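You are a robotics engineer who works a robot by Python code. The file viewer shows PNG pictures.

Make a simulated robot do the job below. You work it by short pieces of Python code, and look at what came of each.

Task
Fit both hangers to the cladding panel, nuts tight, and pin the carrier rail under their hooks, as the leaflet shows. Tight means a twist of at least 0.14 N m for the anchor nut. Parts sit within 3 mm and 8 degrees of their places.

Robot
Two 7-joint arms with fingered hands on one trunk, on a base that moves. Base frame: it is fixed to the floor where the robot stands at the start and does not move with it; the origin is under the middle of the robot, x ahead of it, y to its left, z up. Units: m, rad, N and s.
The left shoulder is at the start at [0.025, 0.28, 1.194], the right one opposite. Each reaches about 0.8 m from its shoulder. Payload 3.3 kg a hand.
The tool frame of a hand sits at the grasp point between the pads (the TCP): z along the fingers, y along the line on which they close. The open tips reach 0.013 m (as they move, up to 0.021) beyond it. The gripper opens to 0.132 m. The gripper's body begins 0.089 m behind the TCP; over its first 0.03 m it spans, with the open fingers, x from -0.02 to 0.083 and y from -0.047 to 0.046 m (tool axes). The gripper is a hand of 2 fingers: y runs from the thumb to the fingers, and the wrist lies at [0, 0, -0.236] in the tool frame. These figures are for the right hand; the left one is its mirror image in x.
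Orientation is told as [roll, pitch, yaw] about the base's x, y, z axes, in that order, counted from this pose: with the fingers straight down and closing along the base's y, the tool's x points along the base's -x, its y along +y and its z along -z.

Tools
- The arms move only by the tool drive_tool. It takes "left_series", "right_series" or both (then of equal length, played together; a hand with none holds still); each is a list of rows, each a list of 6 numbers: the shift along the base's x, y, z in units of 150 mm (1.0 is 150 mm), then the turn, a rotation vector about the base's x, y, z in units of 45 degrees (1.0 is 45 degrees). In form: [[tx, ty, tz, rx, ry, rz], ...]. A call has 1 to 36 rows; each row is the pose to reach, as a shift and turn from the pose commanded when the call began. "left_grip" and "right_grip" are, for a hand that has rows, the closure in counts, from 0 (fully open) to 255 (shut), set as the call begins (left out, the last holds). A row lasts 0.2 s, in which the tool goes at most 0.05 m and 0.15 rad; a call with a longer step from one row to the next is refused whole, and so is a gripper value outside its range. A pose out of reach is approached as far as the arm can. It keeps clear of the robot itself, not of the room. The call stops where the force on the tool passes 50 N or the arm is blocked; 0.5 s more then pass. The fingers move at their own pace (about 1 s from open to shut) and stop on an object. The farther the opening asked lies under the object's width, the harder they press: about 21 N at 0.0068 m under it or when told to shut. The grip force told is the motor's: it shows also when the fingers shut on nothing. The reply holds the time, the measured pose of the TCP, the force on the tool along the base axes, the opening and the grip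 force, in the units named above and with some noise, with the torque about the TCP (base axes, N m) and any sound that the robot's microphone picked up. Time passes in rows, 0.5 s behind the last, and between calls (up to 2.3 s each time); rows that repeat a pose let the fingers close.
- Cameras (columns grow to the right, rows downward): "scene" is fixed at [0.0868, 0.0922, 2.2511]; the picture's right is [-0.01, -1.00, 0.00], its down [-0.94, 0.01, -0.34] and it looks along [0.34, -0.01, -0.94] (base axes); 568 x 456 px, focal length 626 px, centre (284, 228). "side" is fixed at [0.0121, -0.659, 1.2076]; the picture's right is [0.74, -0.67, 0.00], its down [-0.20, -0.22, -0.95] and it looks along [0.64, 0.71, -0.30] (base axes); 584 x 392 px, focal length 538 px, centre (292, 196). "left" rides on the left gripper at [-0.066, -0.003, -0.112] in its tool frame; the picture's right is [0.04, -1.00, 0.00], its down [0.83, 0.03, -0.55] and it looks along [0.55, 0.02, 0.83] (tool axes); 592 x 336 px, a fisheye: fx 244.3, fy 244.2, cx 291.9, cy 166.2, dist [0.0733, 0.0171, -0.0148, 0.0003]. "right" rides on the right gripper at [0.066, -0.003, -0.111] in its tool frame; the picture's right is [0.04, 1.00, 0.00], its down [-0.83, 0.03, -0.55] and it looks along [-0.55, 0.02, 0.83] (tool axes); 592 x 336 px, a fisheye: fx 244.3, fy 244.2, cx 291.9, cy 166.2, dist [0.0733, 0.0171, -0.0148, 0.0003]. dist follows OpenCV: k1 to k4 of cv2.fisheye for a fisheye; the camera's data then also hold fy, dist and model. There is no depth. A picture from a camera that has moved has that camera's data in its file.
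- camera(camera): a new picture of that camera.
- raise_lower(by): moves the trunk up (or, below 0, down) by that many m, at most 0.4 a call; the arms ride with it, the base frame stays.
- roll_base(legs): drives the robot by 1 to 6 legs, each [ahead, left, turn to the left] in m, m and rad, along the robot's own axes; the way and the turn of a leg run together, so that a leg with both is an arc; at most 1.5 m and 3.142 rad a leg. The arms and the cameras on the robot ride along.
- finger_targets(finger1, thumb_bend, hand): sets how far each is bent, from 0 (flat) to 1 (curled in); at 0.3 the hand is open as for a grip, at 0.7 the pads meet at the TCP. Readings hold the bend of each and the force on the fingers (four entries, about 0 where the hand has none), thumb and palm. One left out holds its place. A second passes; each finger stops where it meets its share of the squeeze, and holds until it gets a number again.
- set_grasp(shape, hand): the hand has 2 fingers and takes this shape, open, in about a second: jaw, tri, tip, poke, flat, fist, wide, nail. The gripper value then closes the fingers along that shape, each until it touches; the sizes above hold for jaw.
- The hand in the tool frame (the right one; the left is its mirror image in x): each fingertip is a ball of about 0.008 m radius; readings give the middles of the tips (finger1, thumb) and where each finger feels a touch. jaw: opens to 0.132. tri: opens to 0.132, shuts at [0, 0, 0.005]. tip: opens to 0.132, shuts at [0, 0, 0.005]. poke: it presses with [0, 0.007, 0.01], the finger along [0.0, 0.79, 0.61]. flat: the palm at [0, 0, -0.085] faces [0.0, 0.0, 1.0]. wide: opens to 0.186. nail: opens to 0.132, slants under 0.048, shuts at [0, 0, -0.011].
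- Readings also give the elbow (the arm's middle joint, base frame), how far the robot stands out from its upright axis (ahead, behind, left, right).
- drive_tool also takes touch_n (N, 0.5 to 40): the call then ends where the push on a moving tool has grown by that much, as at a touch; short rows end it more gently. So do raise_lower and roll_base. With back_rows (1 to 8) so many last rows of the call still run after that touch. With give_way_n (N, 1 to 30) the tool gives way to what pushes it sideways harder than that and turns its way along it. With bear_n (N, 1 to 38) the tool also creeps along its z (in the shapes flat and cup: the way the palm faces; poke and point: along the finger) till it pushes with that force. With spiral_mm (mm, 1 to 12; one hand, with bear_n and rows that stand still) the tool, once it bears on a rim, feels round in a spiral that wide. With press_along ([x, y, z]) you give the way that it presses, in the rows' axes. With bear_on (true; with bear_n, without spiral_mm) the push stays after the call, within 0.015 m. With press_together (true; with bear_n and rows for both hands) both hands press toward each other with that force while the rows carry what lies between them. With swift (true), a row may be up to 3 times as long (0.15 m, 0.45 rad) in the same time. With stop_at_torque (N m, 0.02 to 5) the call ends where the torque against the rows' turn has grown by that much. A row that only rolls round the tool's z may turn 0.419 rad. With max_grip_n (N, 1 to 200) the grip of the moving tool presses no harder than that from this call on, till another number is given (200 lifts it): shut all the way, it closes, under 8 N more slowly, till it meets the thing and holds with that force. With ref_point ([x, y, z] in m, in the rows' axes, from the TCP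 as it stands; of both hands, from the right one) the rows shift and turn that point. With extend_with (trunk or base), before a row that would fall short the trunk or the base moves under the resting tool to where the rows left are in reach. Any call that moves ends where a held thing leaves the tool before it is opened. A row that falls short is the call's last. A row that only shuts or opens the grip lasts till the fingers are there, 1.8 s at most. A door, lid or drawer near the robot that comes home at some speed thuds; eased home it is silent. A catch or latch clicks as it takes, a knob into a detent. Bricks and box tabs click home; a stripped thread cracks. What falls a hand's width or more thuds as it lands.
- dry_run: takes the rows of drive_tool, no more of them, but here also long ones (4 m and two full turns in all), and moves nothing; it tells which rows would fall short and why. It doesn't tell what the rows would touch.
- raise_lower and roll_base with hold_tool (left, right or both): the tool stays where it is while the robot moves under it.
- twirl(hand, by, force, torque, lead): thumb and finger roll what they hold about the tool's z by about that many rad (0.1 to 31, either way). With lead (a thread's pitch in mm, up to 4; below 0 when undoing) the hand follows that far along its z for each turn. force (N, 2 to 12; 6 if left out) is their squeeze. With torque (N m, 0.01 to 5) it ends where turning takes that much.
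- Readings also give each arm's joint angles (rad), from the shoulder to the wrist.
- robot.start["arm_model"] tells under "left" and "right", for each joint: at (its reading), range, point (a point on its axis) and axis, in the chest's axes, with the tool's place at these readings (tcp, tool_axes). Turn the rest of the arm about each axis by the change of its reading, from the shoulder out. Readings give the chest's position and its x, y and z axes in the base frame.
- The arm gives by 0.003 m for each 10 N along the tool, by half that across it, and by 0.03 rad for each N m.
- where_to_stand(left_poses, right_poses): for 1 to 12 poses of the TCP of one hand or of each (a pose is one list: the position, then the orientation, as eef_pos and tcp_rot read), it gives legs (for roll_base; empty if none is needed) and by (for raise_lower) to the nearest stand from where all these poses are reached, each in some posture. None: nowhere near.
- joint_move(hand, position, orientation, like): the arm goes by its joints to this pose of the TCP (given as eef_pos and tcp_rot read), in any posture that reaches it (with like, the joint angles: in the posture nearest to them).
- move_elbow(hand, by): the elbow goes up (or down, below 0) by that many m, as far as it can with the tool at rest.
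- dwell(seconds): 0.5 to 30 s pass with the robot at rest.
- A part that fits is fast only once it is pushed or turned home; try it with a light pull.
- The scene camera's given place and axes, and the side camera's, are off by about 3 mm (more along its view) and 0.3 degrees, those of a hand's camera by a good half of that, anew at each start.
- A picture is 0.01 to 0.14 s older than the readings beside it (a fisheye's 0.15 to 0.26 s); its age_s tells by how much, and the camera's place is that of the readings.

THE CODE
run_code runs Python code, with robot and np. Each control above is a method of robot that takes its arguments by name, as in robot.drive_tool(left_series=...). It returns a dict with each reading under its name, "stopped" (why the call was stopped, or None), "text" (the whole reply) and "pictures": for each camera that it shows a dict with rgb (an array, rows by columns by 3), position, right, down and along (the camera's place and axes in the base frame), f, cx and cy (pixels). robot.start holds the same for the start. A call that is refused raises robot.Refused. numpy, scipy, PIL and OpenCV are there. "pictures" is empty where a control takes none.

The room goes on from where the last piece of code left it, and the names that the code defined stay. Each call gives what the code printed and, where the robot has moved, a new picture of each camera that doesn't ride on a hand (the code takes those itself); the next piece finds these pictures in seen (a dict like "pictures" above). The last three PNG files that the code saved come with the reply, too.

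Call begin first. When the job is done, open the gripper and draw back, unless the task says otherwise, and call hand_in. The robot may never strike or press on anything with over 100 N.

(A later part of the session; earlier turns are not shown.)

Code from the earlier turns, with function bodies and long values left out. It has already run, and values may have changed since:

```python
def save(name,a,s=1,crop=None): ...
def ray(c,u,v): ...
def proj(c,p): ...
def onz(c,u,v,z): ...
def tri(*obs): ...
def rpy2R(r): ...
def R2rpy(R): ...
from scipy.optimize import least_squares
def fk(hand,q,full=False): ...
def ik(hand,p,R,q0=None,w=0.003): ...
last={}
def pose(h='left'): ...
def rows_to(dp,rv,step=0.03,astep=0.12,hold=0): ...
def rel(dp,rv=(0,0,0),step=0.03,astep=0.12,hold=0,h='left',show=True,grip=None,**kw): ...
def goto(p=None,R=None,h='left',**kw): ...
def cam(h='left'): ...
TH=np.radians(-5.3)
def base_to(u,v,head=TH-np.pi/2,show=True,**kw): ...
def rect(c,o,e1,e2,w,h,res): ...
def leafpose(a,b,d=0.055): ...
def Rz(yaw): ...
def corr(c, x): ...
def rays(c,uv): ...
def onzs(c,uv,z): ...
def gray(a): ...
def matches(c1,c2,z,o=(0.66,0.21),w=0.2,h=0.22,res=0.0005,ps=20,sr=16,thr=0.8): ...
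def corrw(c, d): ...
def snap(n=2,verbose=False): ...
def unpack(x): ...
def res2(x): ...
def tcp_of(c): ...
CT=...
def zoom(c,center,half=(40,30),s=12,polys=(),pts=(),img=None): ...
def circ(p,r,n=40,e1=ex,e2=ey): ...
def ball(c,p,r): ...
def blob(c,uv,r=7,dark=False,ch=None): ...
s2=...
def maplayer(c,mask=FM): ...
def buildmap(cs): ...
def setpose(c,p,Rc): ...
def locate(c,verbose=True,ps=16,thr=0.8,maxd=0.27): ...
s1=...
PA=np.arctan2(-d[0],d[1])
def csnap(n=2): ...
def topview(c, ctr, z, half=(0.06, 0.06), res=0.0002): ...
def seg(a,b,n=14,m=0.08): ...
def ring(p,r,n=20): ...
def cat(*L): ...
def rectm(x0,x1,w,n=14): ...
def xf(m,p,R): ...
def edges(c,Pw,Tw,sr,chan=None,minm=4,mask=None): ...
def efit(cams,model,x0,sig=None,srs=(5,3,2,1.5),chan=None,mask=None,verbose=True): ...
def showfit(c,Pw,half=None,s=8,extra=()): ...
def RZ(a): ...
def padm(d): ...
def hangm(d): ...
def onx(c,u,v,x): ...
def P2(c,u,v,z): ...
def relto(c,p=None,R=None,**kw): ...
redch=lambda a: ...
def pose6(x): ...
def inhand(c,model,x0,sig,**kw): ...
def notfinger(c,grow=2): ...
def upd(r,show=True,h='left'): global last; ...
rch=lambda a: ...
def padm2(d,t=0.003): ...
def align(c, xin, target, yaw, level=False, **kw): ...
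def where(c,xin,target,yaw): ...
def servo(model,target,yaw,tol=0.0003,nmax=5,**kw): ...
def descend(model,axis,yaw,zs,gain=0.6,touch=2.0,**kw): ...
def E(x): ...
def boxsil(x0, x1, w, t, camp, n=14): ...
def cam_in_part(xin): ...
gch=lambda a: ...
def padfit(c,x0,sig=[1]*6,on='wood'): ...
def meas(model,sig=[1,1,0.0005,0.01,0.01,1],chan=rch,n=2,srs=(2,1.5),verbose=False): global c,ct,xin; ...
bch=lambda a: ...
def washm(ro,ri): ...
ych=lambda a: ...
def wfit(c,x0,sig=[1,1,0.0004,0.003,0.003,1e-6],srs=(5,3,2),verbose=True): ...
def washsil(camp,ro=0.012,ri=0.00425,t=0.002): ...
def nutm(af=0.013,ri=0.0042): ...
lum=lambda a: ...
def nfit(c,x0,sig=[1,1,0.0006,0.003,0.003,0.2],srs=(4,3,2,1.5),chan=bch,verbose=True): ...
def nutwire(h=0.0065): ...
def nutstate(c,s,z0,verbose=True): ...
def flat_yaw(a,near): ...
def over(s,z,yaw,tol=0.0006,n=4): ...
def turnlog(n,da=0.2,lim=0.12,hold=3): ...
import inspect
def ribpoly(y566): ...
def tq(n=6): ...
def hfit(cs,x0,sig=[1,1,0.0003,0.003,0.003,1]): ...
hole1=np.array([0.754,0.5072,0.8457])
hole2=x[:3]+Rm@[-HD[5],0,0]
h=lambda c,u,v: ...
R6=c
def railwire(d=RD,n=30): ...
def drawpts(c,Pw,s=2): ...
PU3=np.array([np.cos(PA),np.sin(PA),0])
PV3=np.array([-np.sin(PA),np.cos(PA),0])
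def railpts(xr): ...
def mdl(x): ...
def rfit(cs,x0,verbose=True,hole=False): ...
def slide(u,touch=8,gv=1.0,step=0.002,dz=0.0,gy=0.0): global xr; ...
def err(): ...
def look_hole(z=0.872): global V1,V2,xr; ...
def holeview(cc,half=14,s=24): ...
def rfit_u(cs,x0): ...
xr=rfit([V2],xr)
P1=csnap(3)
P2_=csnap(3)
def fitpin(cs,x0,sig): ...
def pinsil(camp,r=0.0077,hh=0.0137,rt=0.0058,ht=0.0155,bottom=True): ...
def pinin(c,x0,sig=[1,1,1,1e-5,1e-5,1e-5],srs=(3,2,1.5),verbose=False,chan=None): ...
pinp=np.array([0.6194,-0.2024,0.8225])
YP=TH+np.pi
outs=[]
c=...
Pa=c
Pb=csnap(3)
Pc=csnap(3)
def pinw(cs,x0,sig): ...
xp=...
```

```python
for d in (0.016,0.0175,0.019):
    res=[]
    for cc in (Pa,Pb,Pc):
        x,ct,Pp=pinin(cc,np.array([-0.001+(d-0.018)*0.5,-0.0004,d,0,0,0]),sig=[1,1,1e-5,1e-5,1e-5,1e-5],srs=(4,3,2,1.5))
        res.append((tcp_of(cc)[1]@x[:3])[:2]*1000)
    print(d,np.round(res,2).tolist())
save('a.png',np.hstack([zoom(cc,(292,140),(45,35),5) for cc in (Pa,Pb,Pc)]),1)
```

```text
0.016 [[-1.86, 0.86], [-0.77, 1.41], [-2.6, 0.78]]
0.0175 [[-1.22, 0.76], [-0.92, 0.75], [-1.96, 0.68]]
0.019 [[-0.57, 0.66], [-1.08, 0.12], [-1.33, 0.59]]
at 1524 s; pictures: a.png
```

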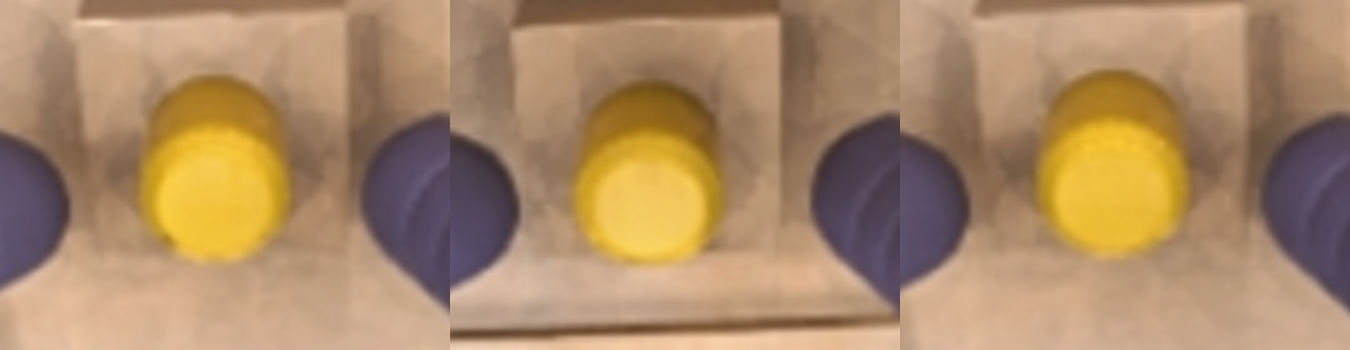

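```python
r=rel([-0.0013,0.0002,-0.0032],step=0.0015,hold=2,touch_n=3)
z0=np.mean([tcp_of(cc)[0][2] for cc in (Pa,Pb,Pc)]+[cc['tcp'][0][2] for cc in (Pa,Pb,Pc)])
c=csnap(3);zz=(tcp_of(c)[0][2]+c['tcp'][0][2])/2;d=0.018-(z0-zz);print(z0,zz,d)
x,ct,Pp=pinin(c,np.array([0,-0.0004,d,0,0,0]),sig=[1,1,1e-5,1e-5,1e-5,1e-5],srs=(4,3,2,1.5));print(x)
print(pinin(c,x)[0],last['left_fingertips'])
save('a.png',showfit(ct,Pp,half=(50,35),s=8),1)
```

```text
t 1524.8 p [0.619, -0.2035, 0.839] rot [0.0, -0.006, 3.053] F [-0.2, -0.3, 0.0] T [0.02, 0.0, -0.02] w 0.0318 g 0.0
0.8413789977990946 0.8386286649611299 0.015249667162035224
[ 0.0011 -0.001   0.0152 -0.     -0.      0.    ]
[-0.0003 -0.001   0.0122  0.      0.     -0.    ] [[0.0006, 0.0227, 0.0042], [-0.0007, -0.0233, 0.0038]]
at 1526 s; pictures: scene, side, a.png
```

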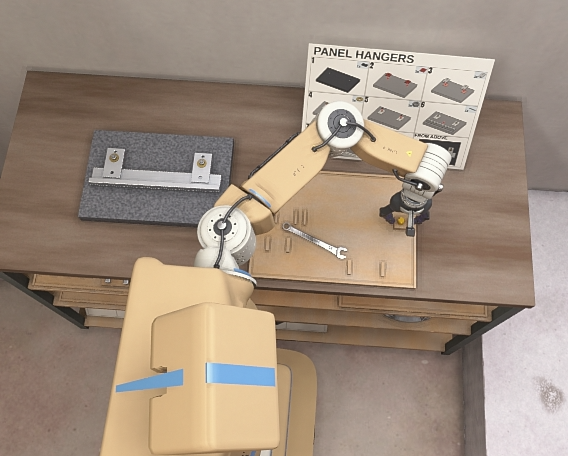

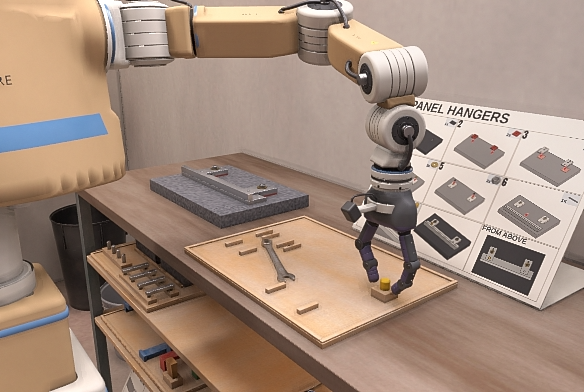

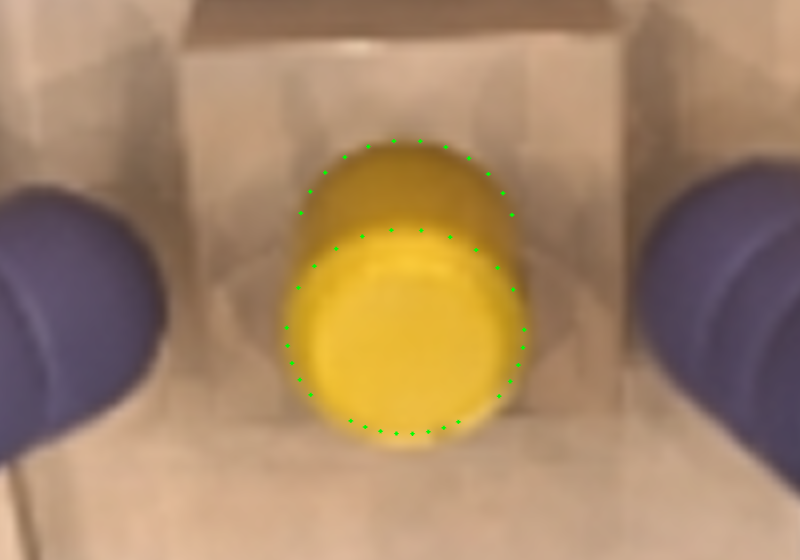

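```python
for k in range(4):
    e=x[:2]-[0,-0.0005]
    if np.abs(e).max()<0.0004: break
    Rc=tcp_of(c)[1]
    r=rel(0.55*(Rc@np.r_[e,0])*[1,1,0]+[0,0,-0.0004 if k==0 else 0],hold=2,show=False)
    c=csnap(3);zz=(tcp_of(c)[0][2]+c['tcp'][0][2])/2;d=0.018-(z0-zz)
    x,ct,Pp=pinin(c,np.array([0,-0.0004,d,0,0,0]),sig=[1,1,1e-5,1e-5,1e-5,1e-5],srs=(4,3,2,1.5));print(x[:3],pinin(c,x)[0][:3])
save('a.png',showfit(ct,Pp,half=(50,35),s=8),1)
```

```text
[ 0.0011 -0.001   0.0152] [-0.     -0.001   0.0128]
[ 0.     -0.0002  0.0151] [-0.0006 -0.0003  0.0137]
at 1529 s; pictures: scene, side, a.png
```

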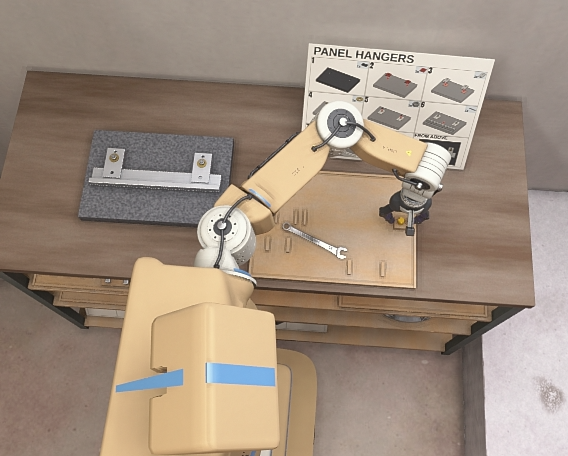

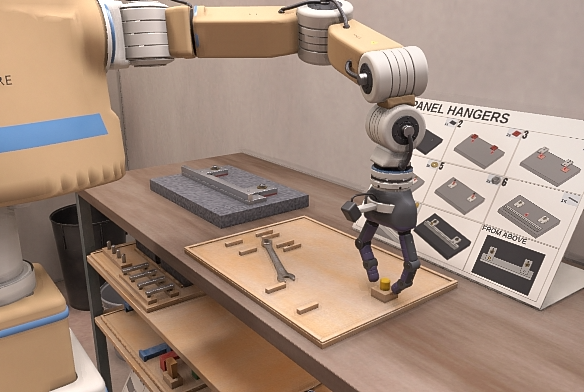

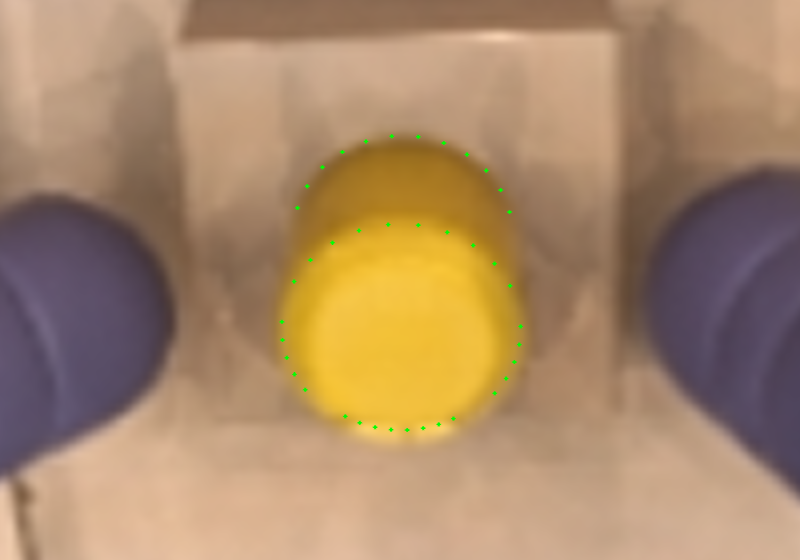

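```python
r=rel([0,0,0],hold=6,grip=255,max_grip_n=8);print(r['left_touch'],r['left_mean force'],r['left_fingertips'])
Pg=csnap(3)
r=rel([0,0,0.006],step=0.0015,hold=2);print(r['left_mean force'])
r=rel([0,0,0.022],step=0.002,hold=2);print(r['left_touch'],r['left_mean force'])
c=csnap(3)
x1,ct1,Pp1=pinin(Pg,x,sig=[1,1,1e-5,1e-5,1e-5,1e-5]);print(x1)
x,ct,Pp=pinin(c,x,sig=[1,1,1e-5,1e-5,1e-5,1e-5]);print(x)
save('a.png',np.hstack([showfit(ct1,Pp1,half=(40,35),s=8),showfit(ct,Pp,half=(40,35),s=8)]),1)
sd=cam('side');save('b.png',zoom(sd,(384,275),(35,35),10),1)
```

```text
t 1531.8 p [0.6196, -0.2024, 0.8381] rot [0.0, -0.005, 3.05] F [0.3, -1.3, -0.3] T [-0.01, 0.01, 0.03] w 0.014 g 8.1
[[0.0, 0.0067, 0.0048], [-0.0005, -0.0087, 0.0044]] [-0.07, -0.05, -0.04] [[-0.0013, 0.0137, 0.0048], [0.0003, -0.015, 0.0039]]
t 1534.1 p [0.6214, -0.2036, 0.8434] rot [0.0, -0.005, 3.05] F [0.1, -0.2, -0.8] T [-0.02, -0.03, 0.01] w 0.014 g 7.7
[-0.21, -0.03, -0.25]
t 1536.8 p [0.6213, -0.202, 0.8669] rot [0.002, -0.005, 3.05] F [-0.1, 0.3, -0.5] T [0.0, -0.02, 0.0] w 0.014 g 8.2
[[-0.0003, 0.0073, 0.0053], [0.0, -0.0083, 0.0043]] [-0.06, 0.04, 0.13]
[ 0.0003 -0.0009  0.0151  0.     -0.     -0.    ]
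[ 0.0006 -0.0009  0.0151  0.      0.      0.    ]
at 1538 s; pictures: scene, side, a.png, b.png
```

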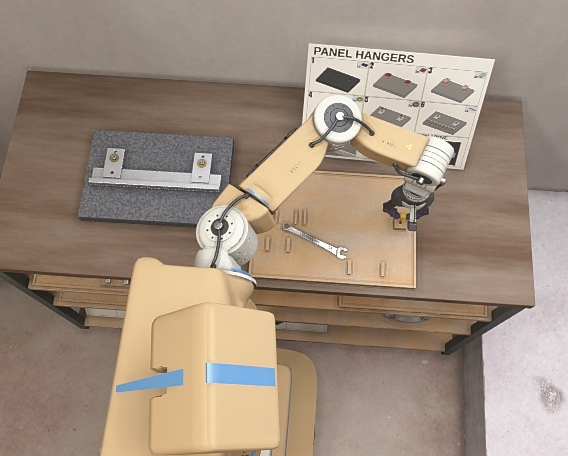

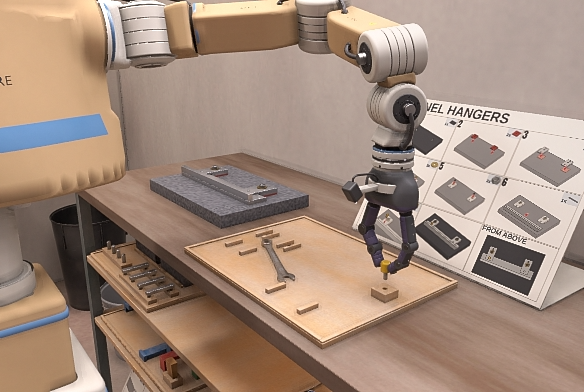

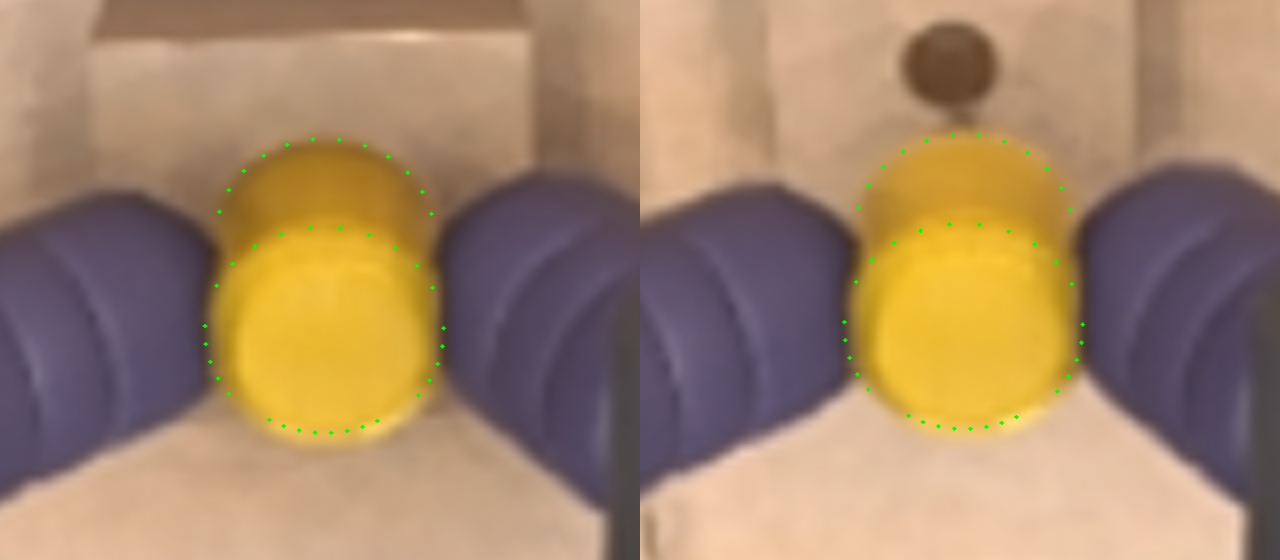

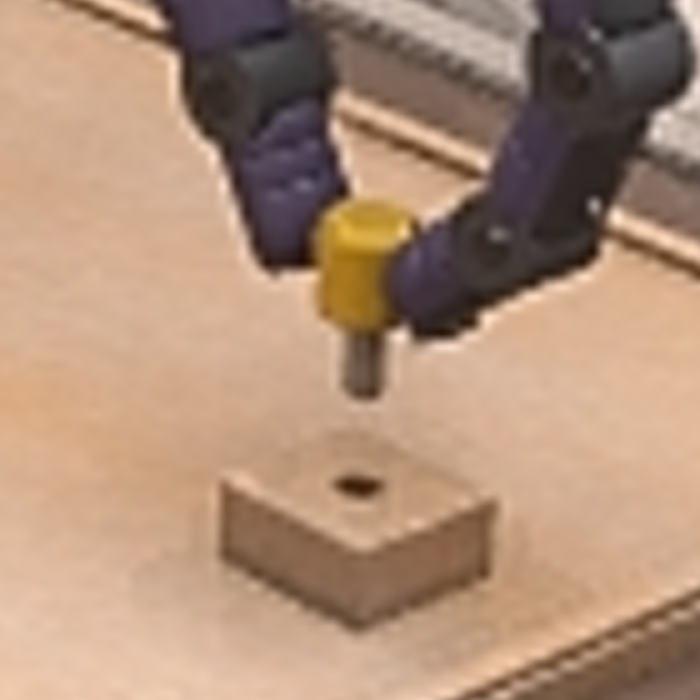

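```python
xpin=x.copy()
r=rel([0.03,0.03,0.032],step=0.005,hold=1,show=False)
base_to(0.155,0.60,show=False)
base_to(0.155,0.90)
r=goto([hole1[0],hole1[1],0.893],Rz(PA+np.pi),step=0.006,hold=1)
meas(None,verbose=True,n=3)
x,ct,Pp=pinin(c,xpin,sig=[1,1,1e-5,1e-5,1e-5,1e-5],chan=ych);print(x,pinin(c,xpin,sig=[1,1,1e-5,1e-5,1e-5,1e-5])[0],last['left_touch'])
save('a.png',showfit(ct,Pp,half=(50,50),s=8),1)
```

```text
t 1546.2 p [0.7061, 0.4741, 0.8993] rot [0.001, -0.007, 3.048] F [-0.2, 0.1, 0.1] T [-0.01, -0.01, 0.02] w 0.0131 g 7.4
base u,v,head 0.15319906629413835 0.9121508077541807 -1.673
t 1548.6 p [0.7542, 0.5093, 0.8915] rot [-0.001, 0.001, 3.057] F [-0.2, -0.1, -1.0] T [-0.01, 0.02, 0.0] w 0.0128 g 7.9
loc n 359 med 0.051 tcp [0.7543 0.5086 0.8915] [ 0.0007 -0.0013  3.0562] read-loc [-0.2152  0.4516  0.0942]
[ 0.0005 -0.0012  0.0151  0.      0.      0.    ] [ 0.0001 -0.0011  0.0151  0.      0.      0.    ] [[-0.0002, 0.0073, 0.0054], [0.0002, -0.0087, 0.0038]]
at 1550 s; pictures: scene, side, a.png
```

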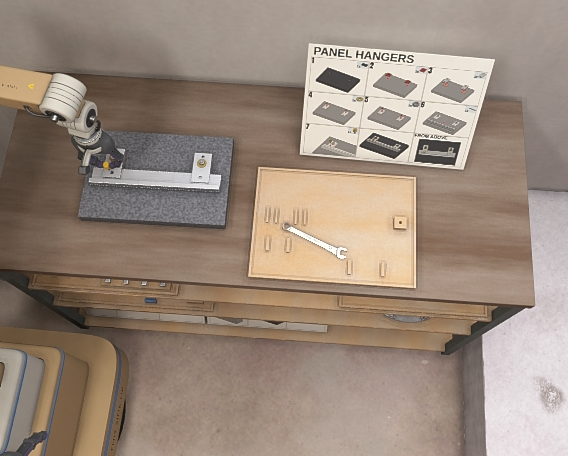

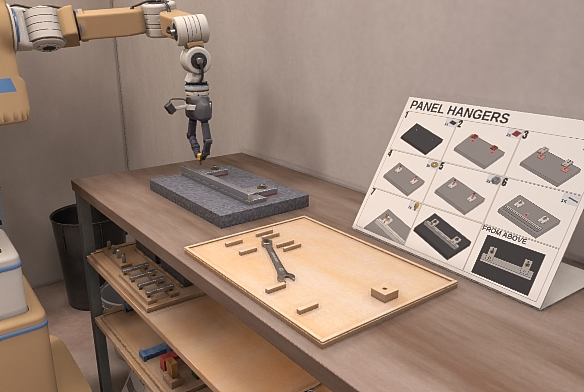

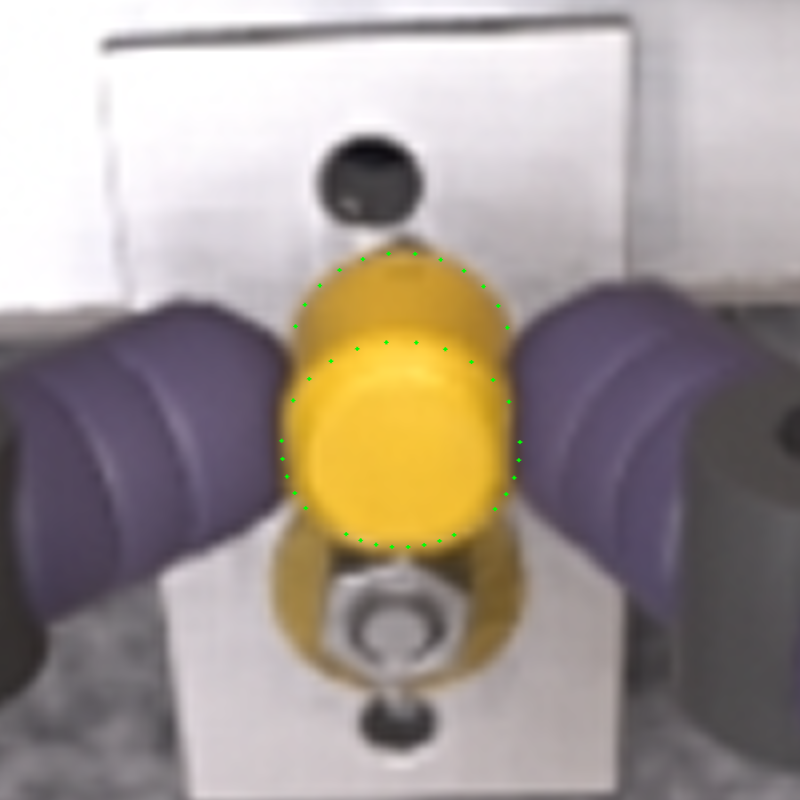

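```python
xin=np.array([0.0003,-0.0011,0.0151,0,0,0])
ax=hole1+0.0002*PU3
servo(None,np.r_[ax[:2],0.864],PA,tol=0.0005,nmax=3)
descend(None,ax,PA,[0.861,0.859,0.857,0.855],gain=0.5,touch=2.5)
x,ct,Pp=pinin(c,xin,sig=[1,1,1e-5,1e-5,1e-5,1e-5],chan=ych);print(x)
save('a.png',showfit(ct,Pp,half=(50,50),s=8),1)
```

```text
part now [0.7547 0.5097 0.8764] err mm [ 0.4884  2.5261 12.4047] rpy [-0.0007  0.0013 -0.0058]
part now [0.7555 0.5062 0.8644] err mm [ 1.322  -1.026   0.3679] rpy [-0.0007  0.0013 -0.0057]
part now [0.7545 0.5076 0.8635] err mm [ 0.337   0.3662 -0.4858] rpy [-0.0007  0.0012 -0.0058]
part now [0.7545 0.5076 0.8635] err mm [0.337  0.3662 2.5142] rpy [-0.0007  0.0012 -0.0058]
part now [0.754  0.5061 0.8621] err mm [-0.2193 -1.0401  3.0565] rpy [-0.0007  0.0013 -0.0057]
part now [0.754  0.508  0.8587] err mm [-0.1837  0.8497  1.6726] rpy [-0.0006  0.0013 -0.0057]
part now [0.754  0.5076 0.8563] err mm [-0.2086  0.4181  1.3003] rpy [-0.0006  0.0014 -0.0057]
part now [0.754  0.5073 0.8554] err mm [-0.2384  0.1432  0.3815] rpy [-0.0006  0.0013 -0.0057]
[-0.7, 0.1, -0.3] 0.0126
[ 0.0005 -0.0011  0.0151  0.      0.      0.    ]
at 1561 s; pictures: scene, side, a.png
```

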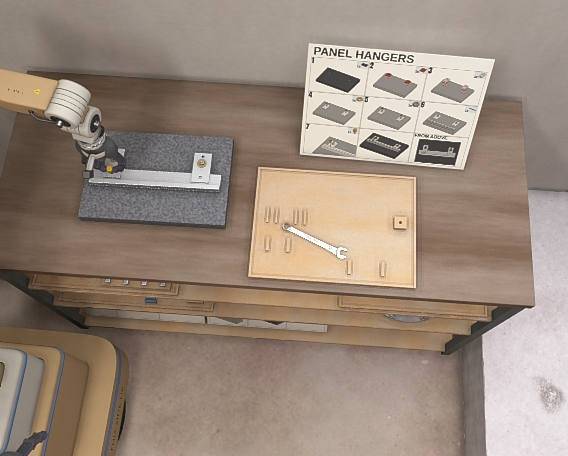

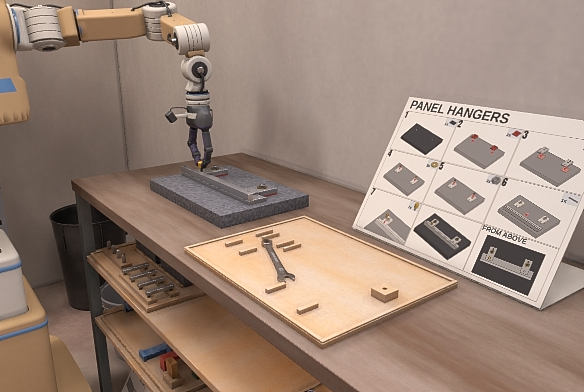

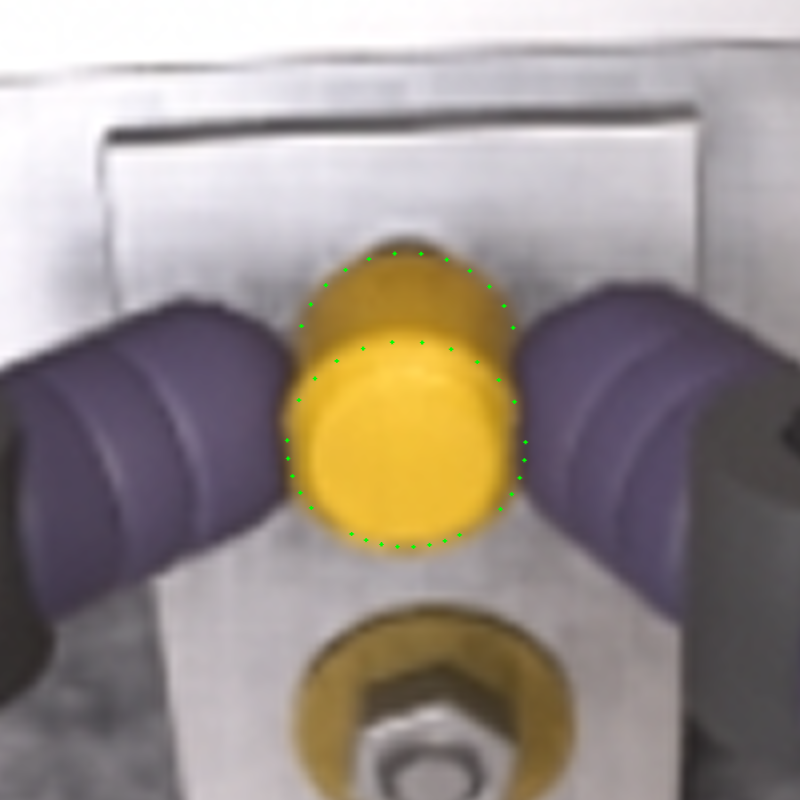

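```python
descend(None,ax,PA,[0.853,0.851,0.849,0.847,0.8455,0.8445],gain=0.4,touch=3.0)
x,ct,Pp=pinin(c,xin,sig=[1,1,1e-5,1e-5,1e-5,1e-5],chan=ych);print(x,c['loc'][0],last['left_mean force'],last['left_touch'])
save('a.png',showfit(ct,Pp,half=(50,50),s=8),1)
```

```text
part now [0.754  0.5073 0.8554] err mm [-0.2384  0.1432  2.3815] rpy [-0.0006  0.0013 -0.0057]
part now [0.7548 0.5067 0.8525] err mm [ 0.6362 -0.4926  1.4931] rpy [-0.0006  0.0014 -0.0057]
part now [0.7538 0.5073 0.8506] err mm [-0.3766  0.0737  1.5533] rpy [-0.0006  0.0013 -0.0057]
part now [0.7537 0.5078 0.8487] err mm [-0.45    0.5666  1.7188] rpy [-0.0005  0.0012 -0.0058]
part now [0.7537 0.5075 0.8478] err mm [-0.4693  0.3116  2.2877] rpy [-0.0006  0.0013 -0.0057]
part now [0.7546 0.5069 0.846 ] err mm [ 0.415  -0.288   1.4509] rpy [-0.0007  0.0013 -0.0057]
t 1570.5 p [0.7534, 0.5052, 0.8608] rot [-0.001, 0.001, 3.057] F [0.4, 0.3, 0.8] T [-0.01, 0.0, 0.02] w 0.0126 g 7.3
    ["stopped in row 1 (left hand): the force on the tool changed by as much as was asked; the commanded pose now lies on the row's line, as far along as the tool got"]
part now [0.7544 0.507  0.845 ] err mm [ 0.2175 -0.1601  0.5185] rpy [-0.0007  0.0013 -0.0057]
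[-0.2, 0.1, -0.8] 0.0126
[ 0.0006 -0.0011  0.0151  0.      0.     -0.    ] [0.754  0.506  0.8601] [0.3, -0.29, 0.39] [[0.0, 0.0067, 0.0052], [-0.0003, -0.0084, 0.003]]
at 1572 s; pictures: scene, side, a.png
```

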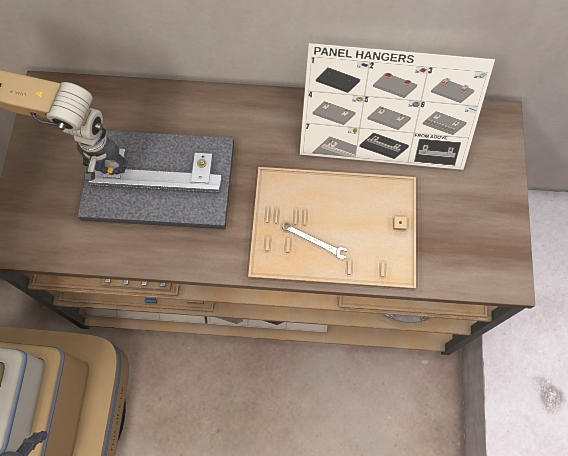

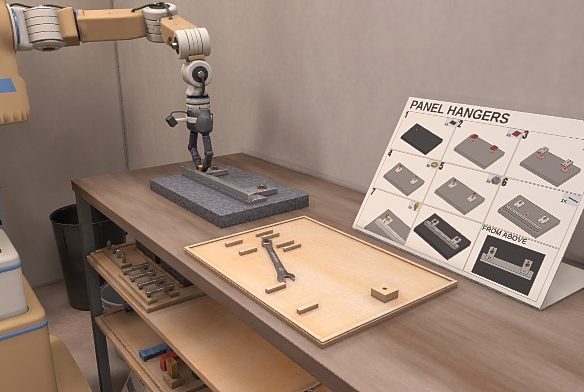

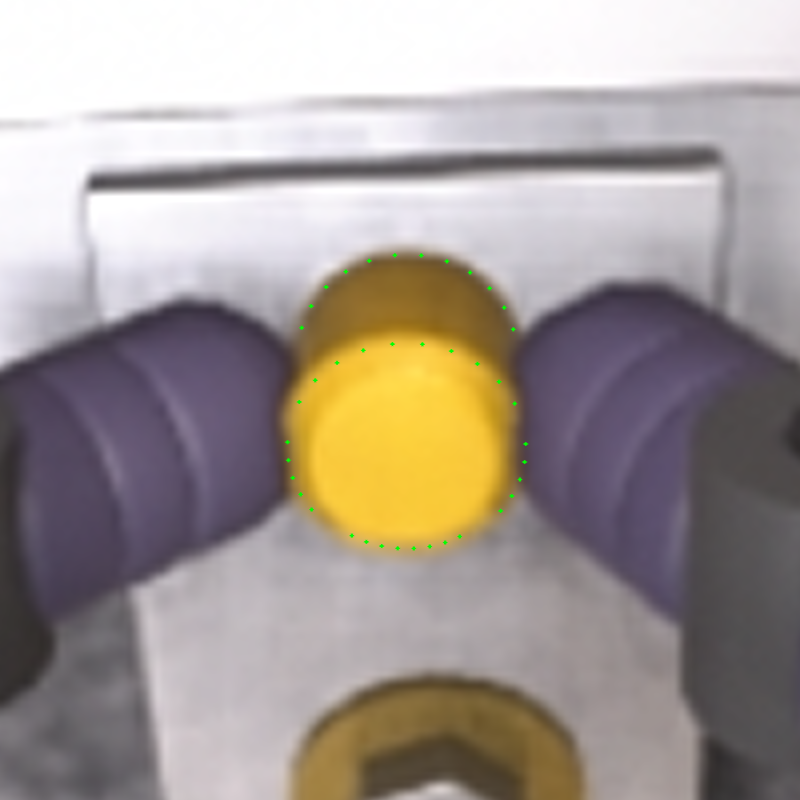

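```python
r=rel([0,0,-0.002],step=0.0005,hold=3,touch_n=7);meas(None);print(c['loc'][0],last['left_mean force'])
r=rel([0,0,0.0005],hold=6,grip=195)
r=rel([0,0,0.028],step=0.006,hold=1,show=False)
meas(None,n=3);F1=c
r=goto(np.r_[hole1[:2],0.89]-0.015*PV3,Rz(PA+np.pi/2),step=0.01,hold=1,show=False);meas(None,n=3);F2=c
r=goto(np.r_[hole1[:2],0.89]-0.015*PU3,Rz(PA),step=0.01,hold=1,show=False);meas(None,n=3);F3=c
xp=pinw([F1,F2,F3],np.r_[hole1,0.0079,0.014],np.array([1,1,1,0.001,0.002]));print(xp,(xp[:3]-hole1)*1000)
save('a.png',np.hstack([showfit(cc,pinsil(cc['position']-xp[:3],*xp[3:])[0]+xp[:3],half=(24,24),s=9) for cc in (F1,F2,F3)]),1)
xr=rfit([F1,F2,F3],xr)
save('b.png',drawpts(F2,railpts(xr)),1)
```

```text
t 1573.1 p [0.754, 0.5062, 0.8594] rot [-0.001, 0.001, 3.057] F [0.5, 0.3, 4.7] T [0.01, 0.02, -0.02] w 0.0127 g 8.2
[0.7539 0.5055 0.8596] [0.36, 0.54, 4.67]
t 1576.7 p [0.7526, 0.5063, 0.858] rot [-0.001, 0.001, 3.057] F [-0.7, -0.4, 0.7] T [-0.03, 0.01, 0.0] w 0.0311 g 0.1
[0.7537 0.5074 0.8461 0.0079 0.0138] [-0.2813  0.1844  0.3943]
rail hole vs hook hole mm: u 0.42 v 0.08  yaw -0.0780
at 1588 s; pictures: scene, side, a.png, b.png
```

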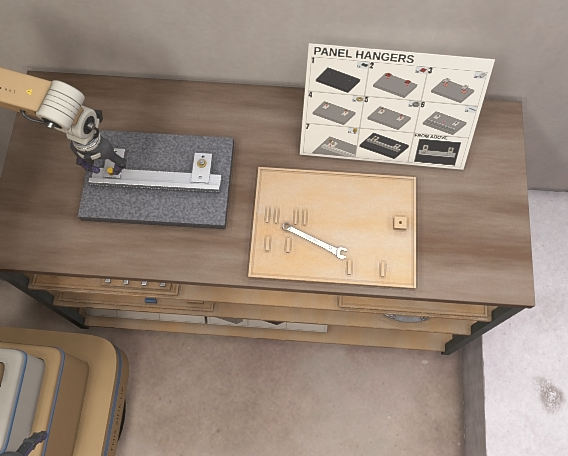

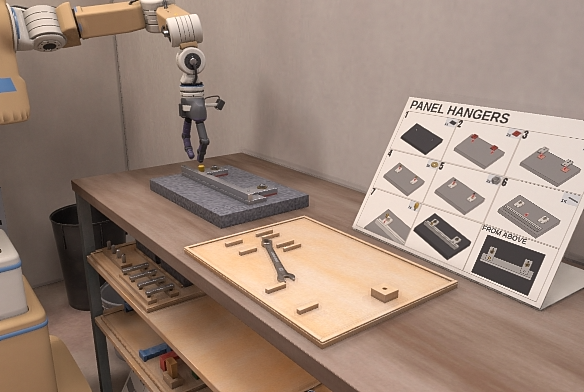

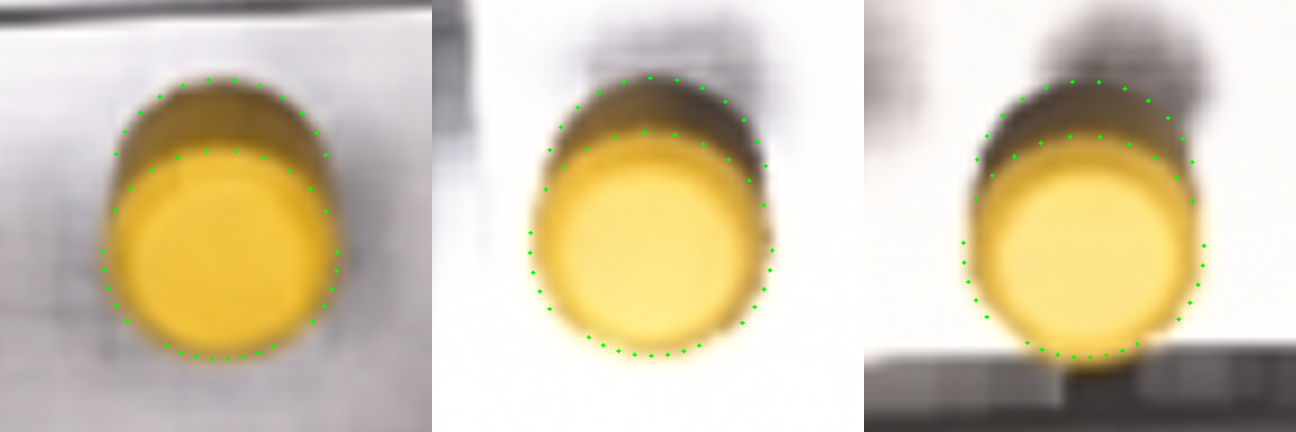

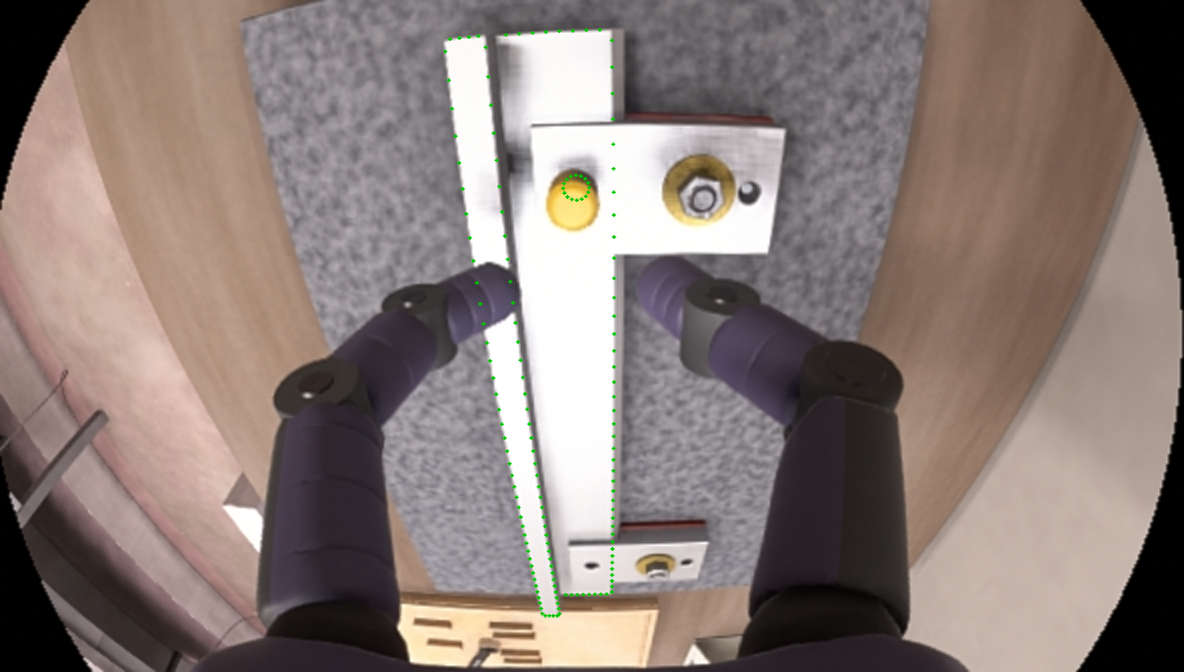

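```python
for cc in (F1,F2,F3): nutstate(cc,s1,0.8538)
r=rel([0,0,0.01],hold=1,show=False)
base_to(0.155,0.68,show=False)
r=goto([s2[0]-0.035,s2[1],0.89],Rz(PA),step=0.012,hold=1,show=False);meas(None,n=3);G1=c
r=goto([s2[0]-0.02,s2[1]-0.03,0.89],Rz(PA+np.pi/2),step=0.012,hold=1,show=False);meas(None,n=3);G2=c
for cc in (G1,G2): nutstate(cc,s2,0.8538)
xr2=rfit([G1,G2],xr)
q=xr2[:3]+RZ(xr2[3])@[0,-0.2206,0];print('rail at right hook vs hook hole mm',(q-hole2)@PU3*1000,(q-hole2)@PV3*1000)
save('a.png',G1['rgb'],2);save('b.png',G2['rgb'],2)
```

```text
nut top z 0.8538 angle deg 43.5 score 219
nut top z 0.8536 angle deg 34.5 score 269
nut top z 0.8524 angle deg 40.5 score 325
nut top z 0.8544 angle deg 34.5 score 336
nut top z 0.8536 angle deg 45.0 score 358
rail hole vs hook hole mm: u 0.17 v 0.40  yaw -0.0780
rail at right hook vs hook hole mm 0.01290986990400947 0.4369313354756311
at 1597 s; pictures: scene, side, a.png, b.png
```

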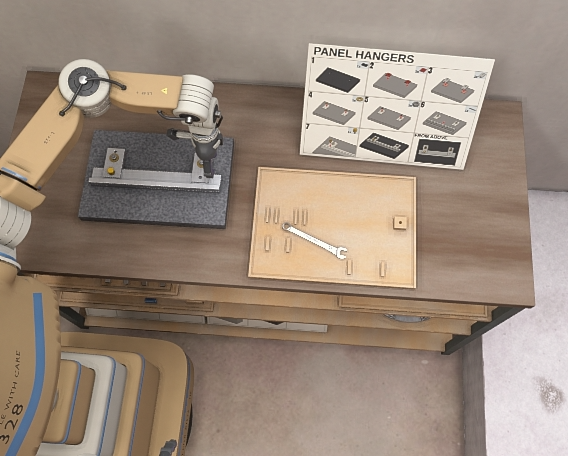

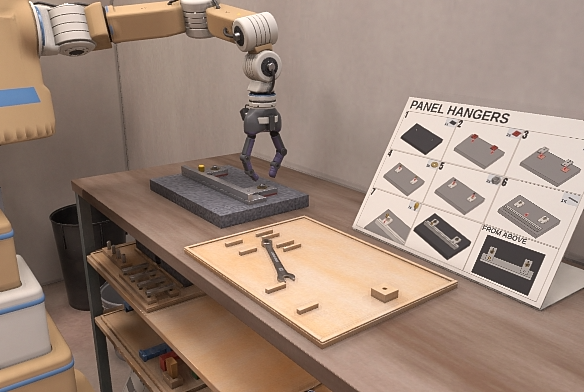

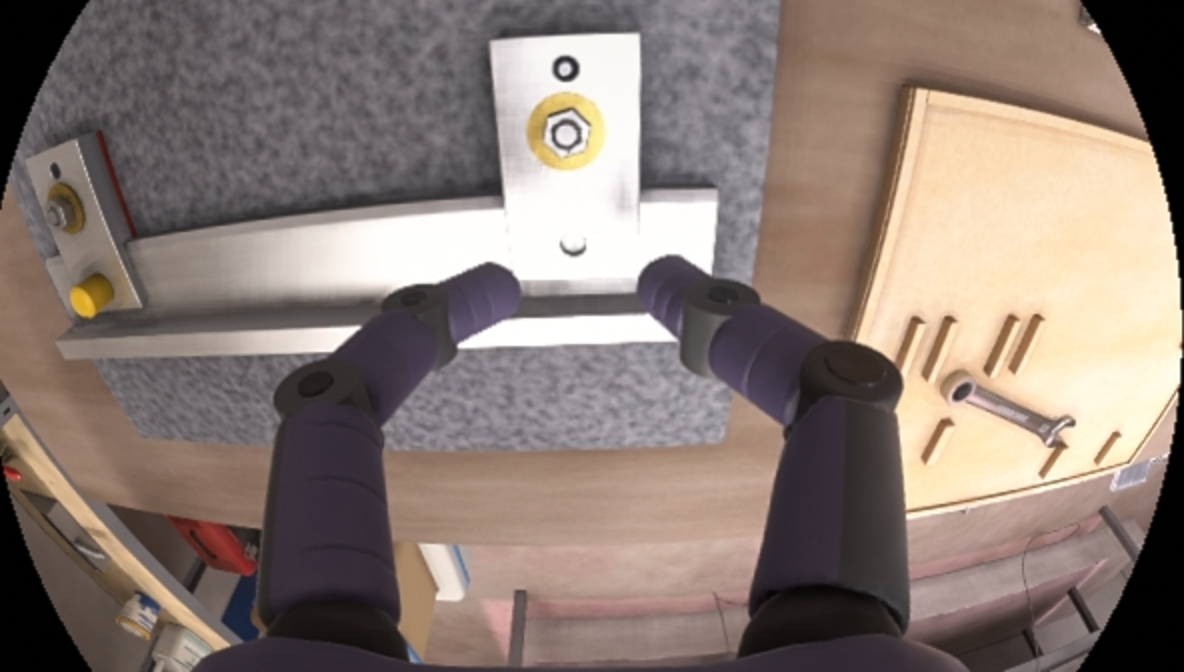

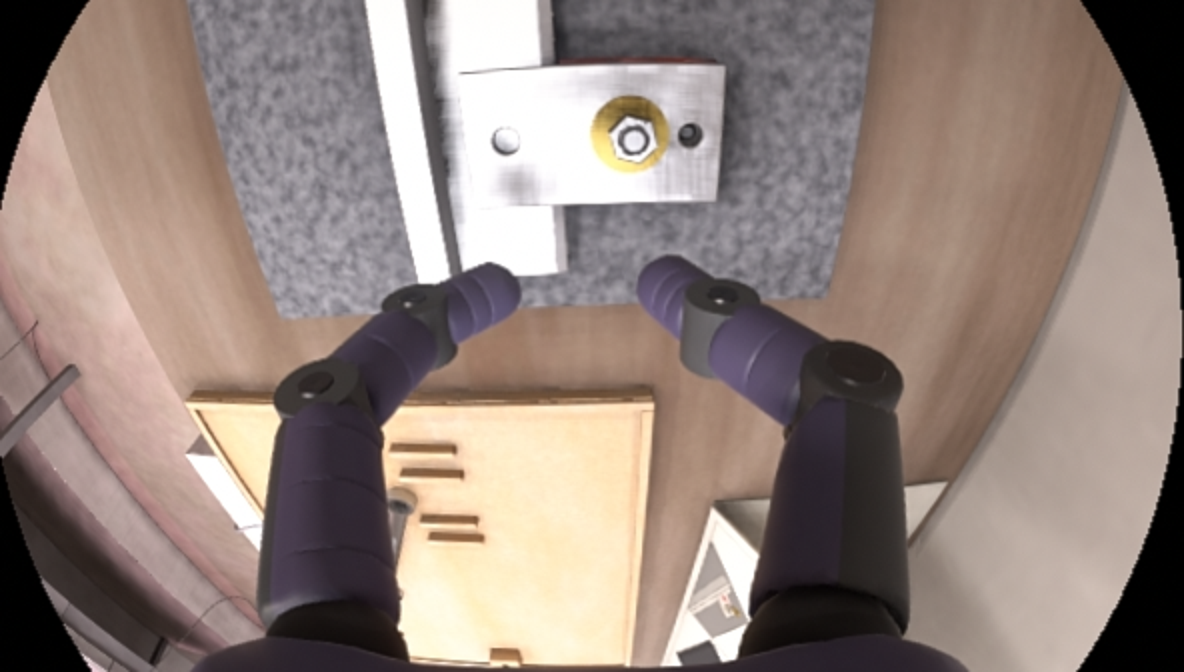

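```python
r=rel([-0.06,0.0,0.07],step=0.02,hold=1,show=False)
r=rel([-0.08,-0.03,0.04],step=0.02,hold=3,grip=0,max_grip_n=200)
base_to(0.10,0.98)
r=upd(robot.dwell(seconds=3))
sc=cam('scene');sd=cam('side')
s0=robot.start['pictures']
save('a.png',np.hstack([s0['scene']['rgb'],sc['rgb']]),1)
save('b.png',np.hstack([s0['side']['rgb'],sd['rgb']]),1)
save('c.png',np.hstack([zoom(sc,(155,180),(85,55),4),zoom(sd,(230,195),(85,55),4)]),1)
print(last['left_width'],last['right_width'],last['right_eef_pos'])
```

```text
t 1600.8 p [0.6142, 0.2259, 0.9962] rot [0.002, -0.001, 1.488] F [-0.7, 0.0, -0.5] T [-0.04, 0.03, 0.01] w 0.1318 g 0.0
t 1603.5 p [0.5877, 0.533, 0.9969] rot [0.003, -0.001, 1.488] F [0.2, 0.8, -0.5] T [0.02, -0.02, 0.03] w 0.1318 g 0.1
base u,v,head 0.10112188964378775 0.9863576650662119 -1.672
t 1606.5 p [0.5877, 0.5332, 0.9971] rot [0.002, -0.001, 1.488] F [-0.3, 0.0, -0.3] T [0.03, -0.01, -0.02] w 0.1318 g 0.0
0.1318 0.1318 [0.0084, 0.602, 1.0904]
at 1606 s; pictures: scene, side, a.png, b.png, c.png
```

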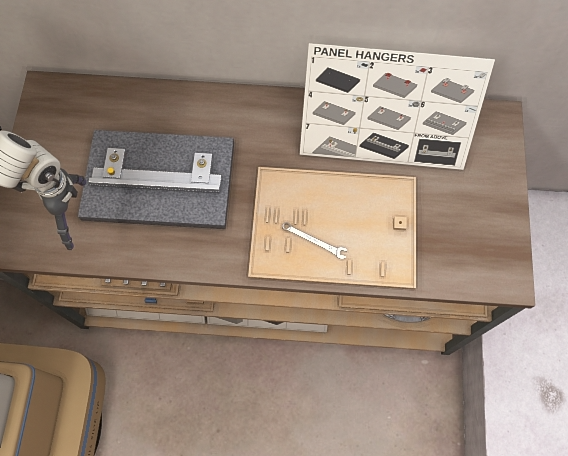

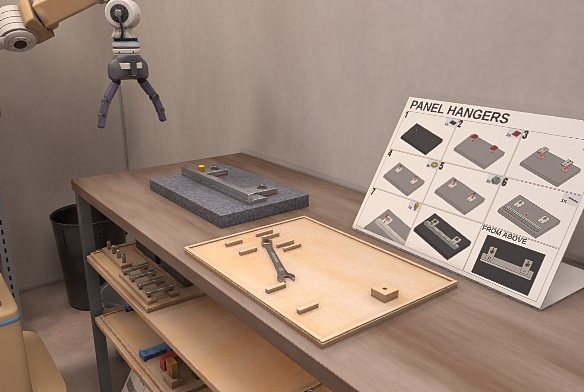

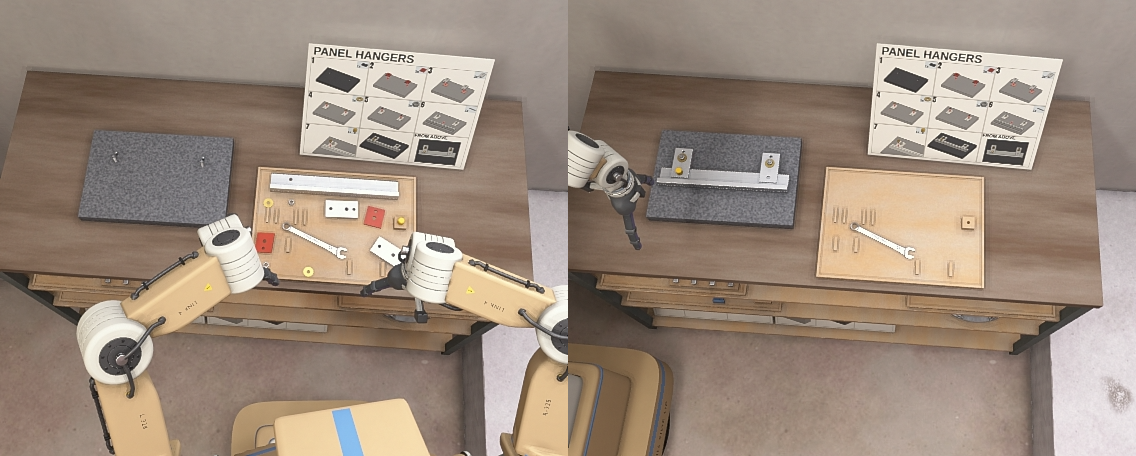

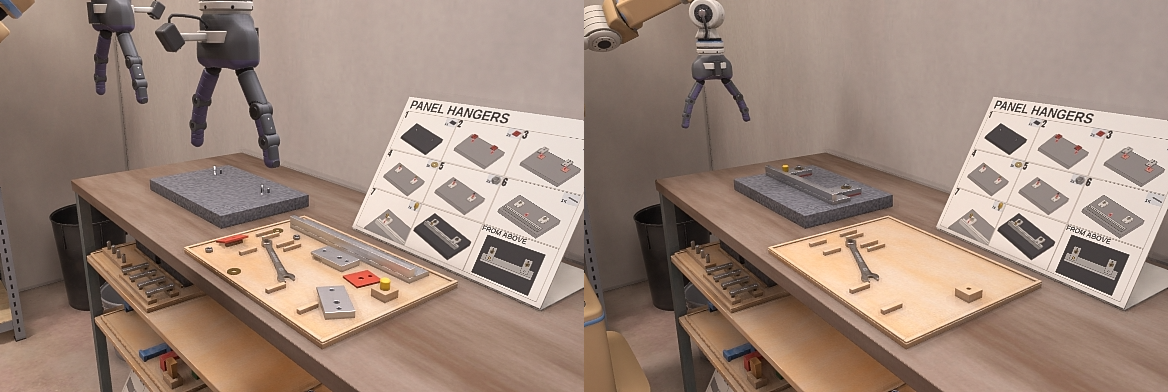

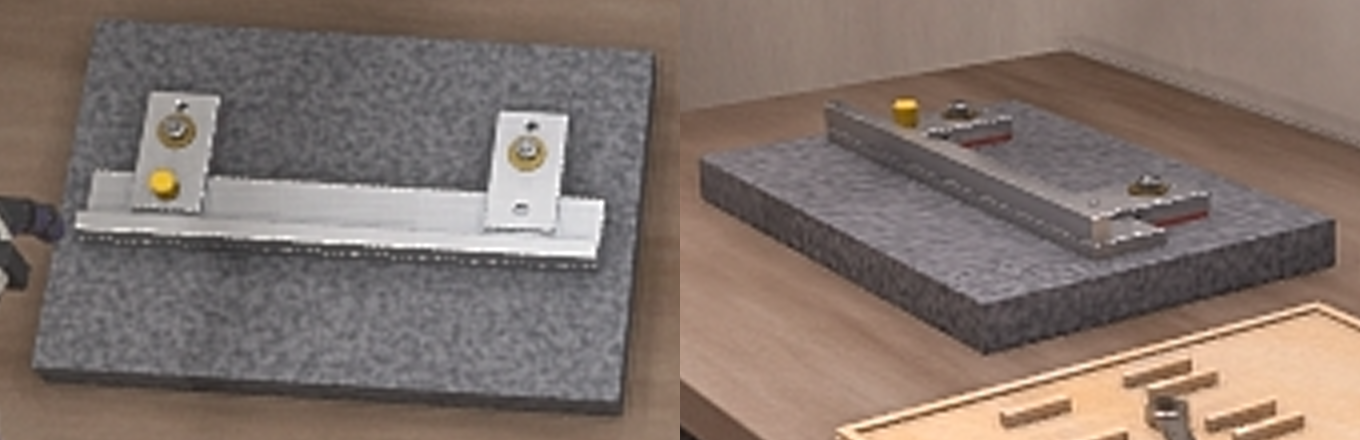

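Request:
hand_in()

```text
Handed in.
```

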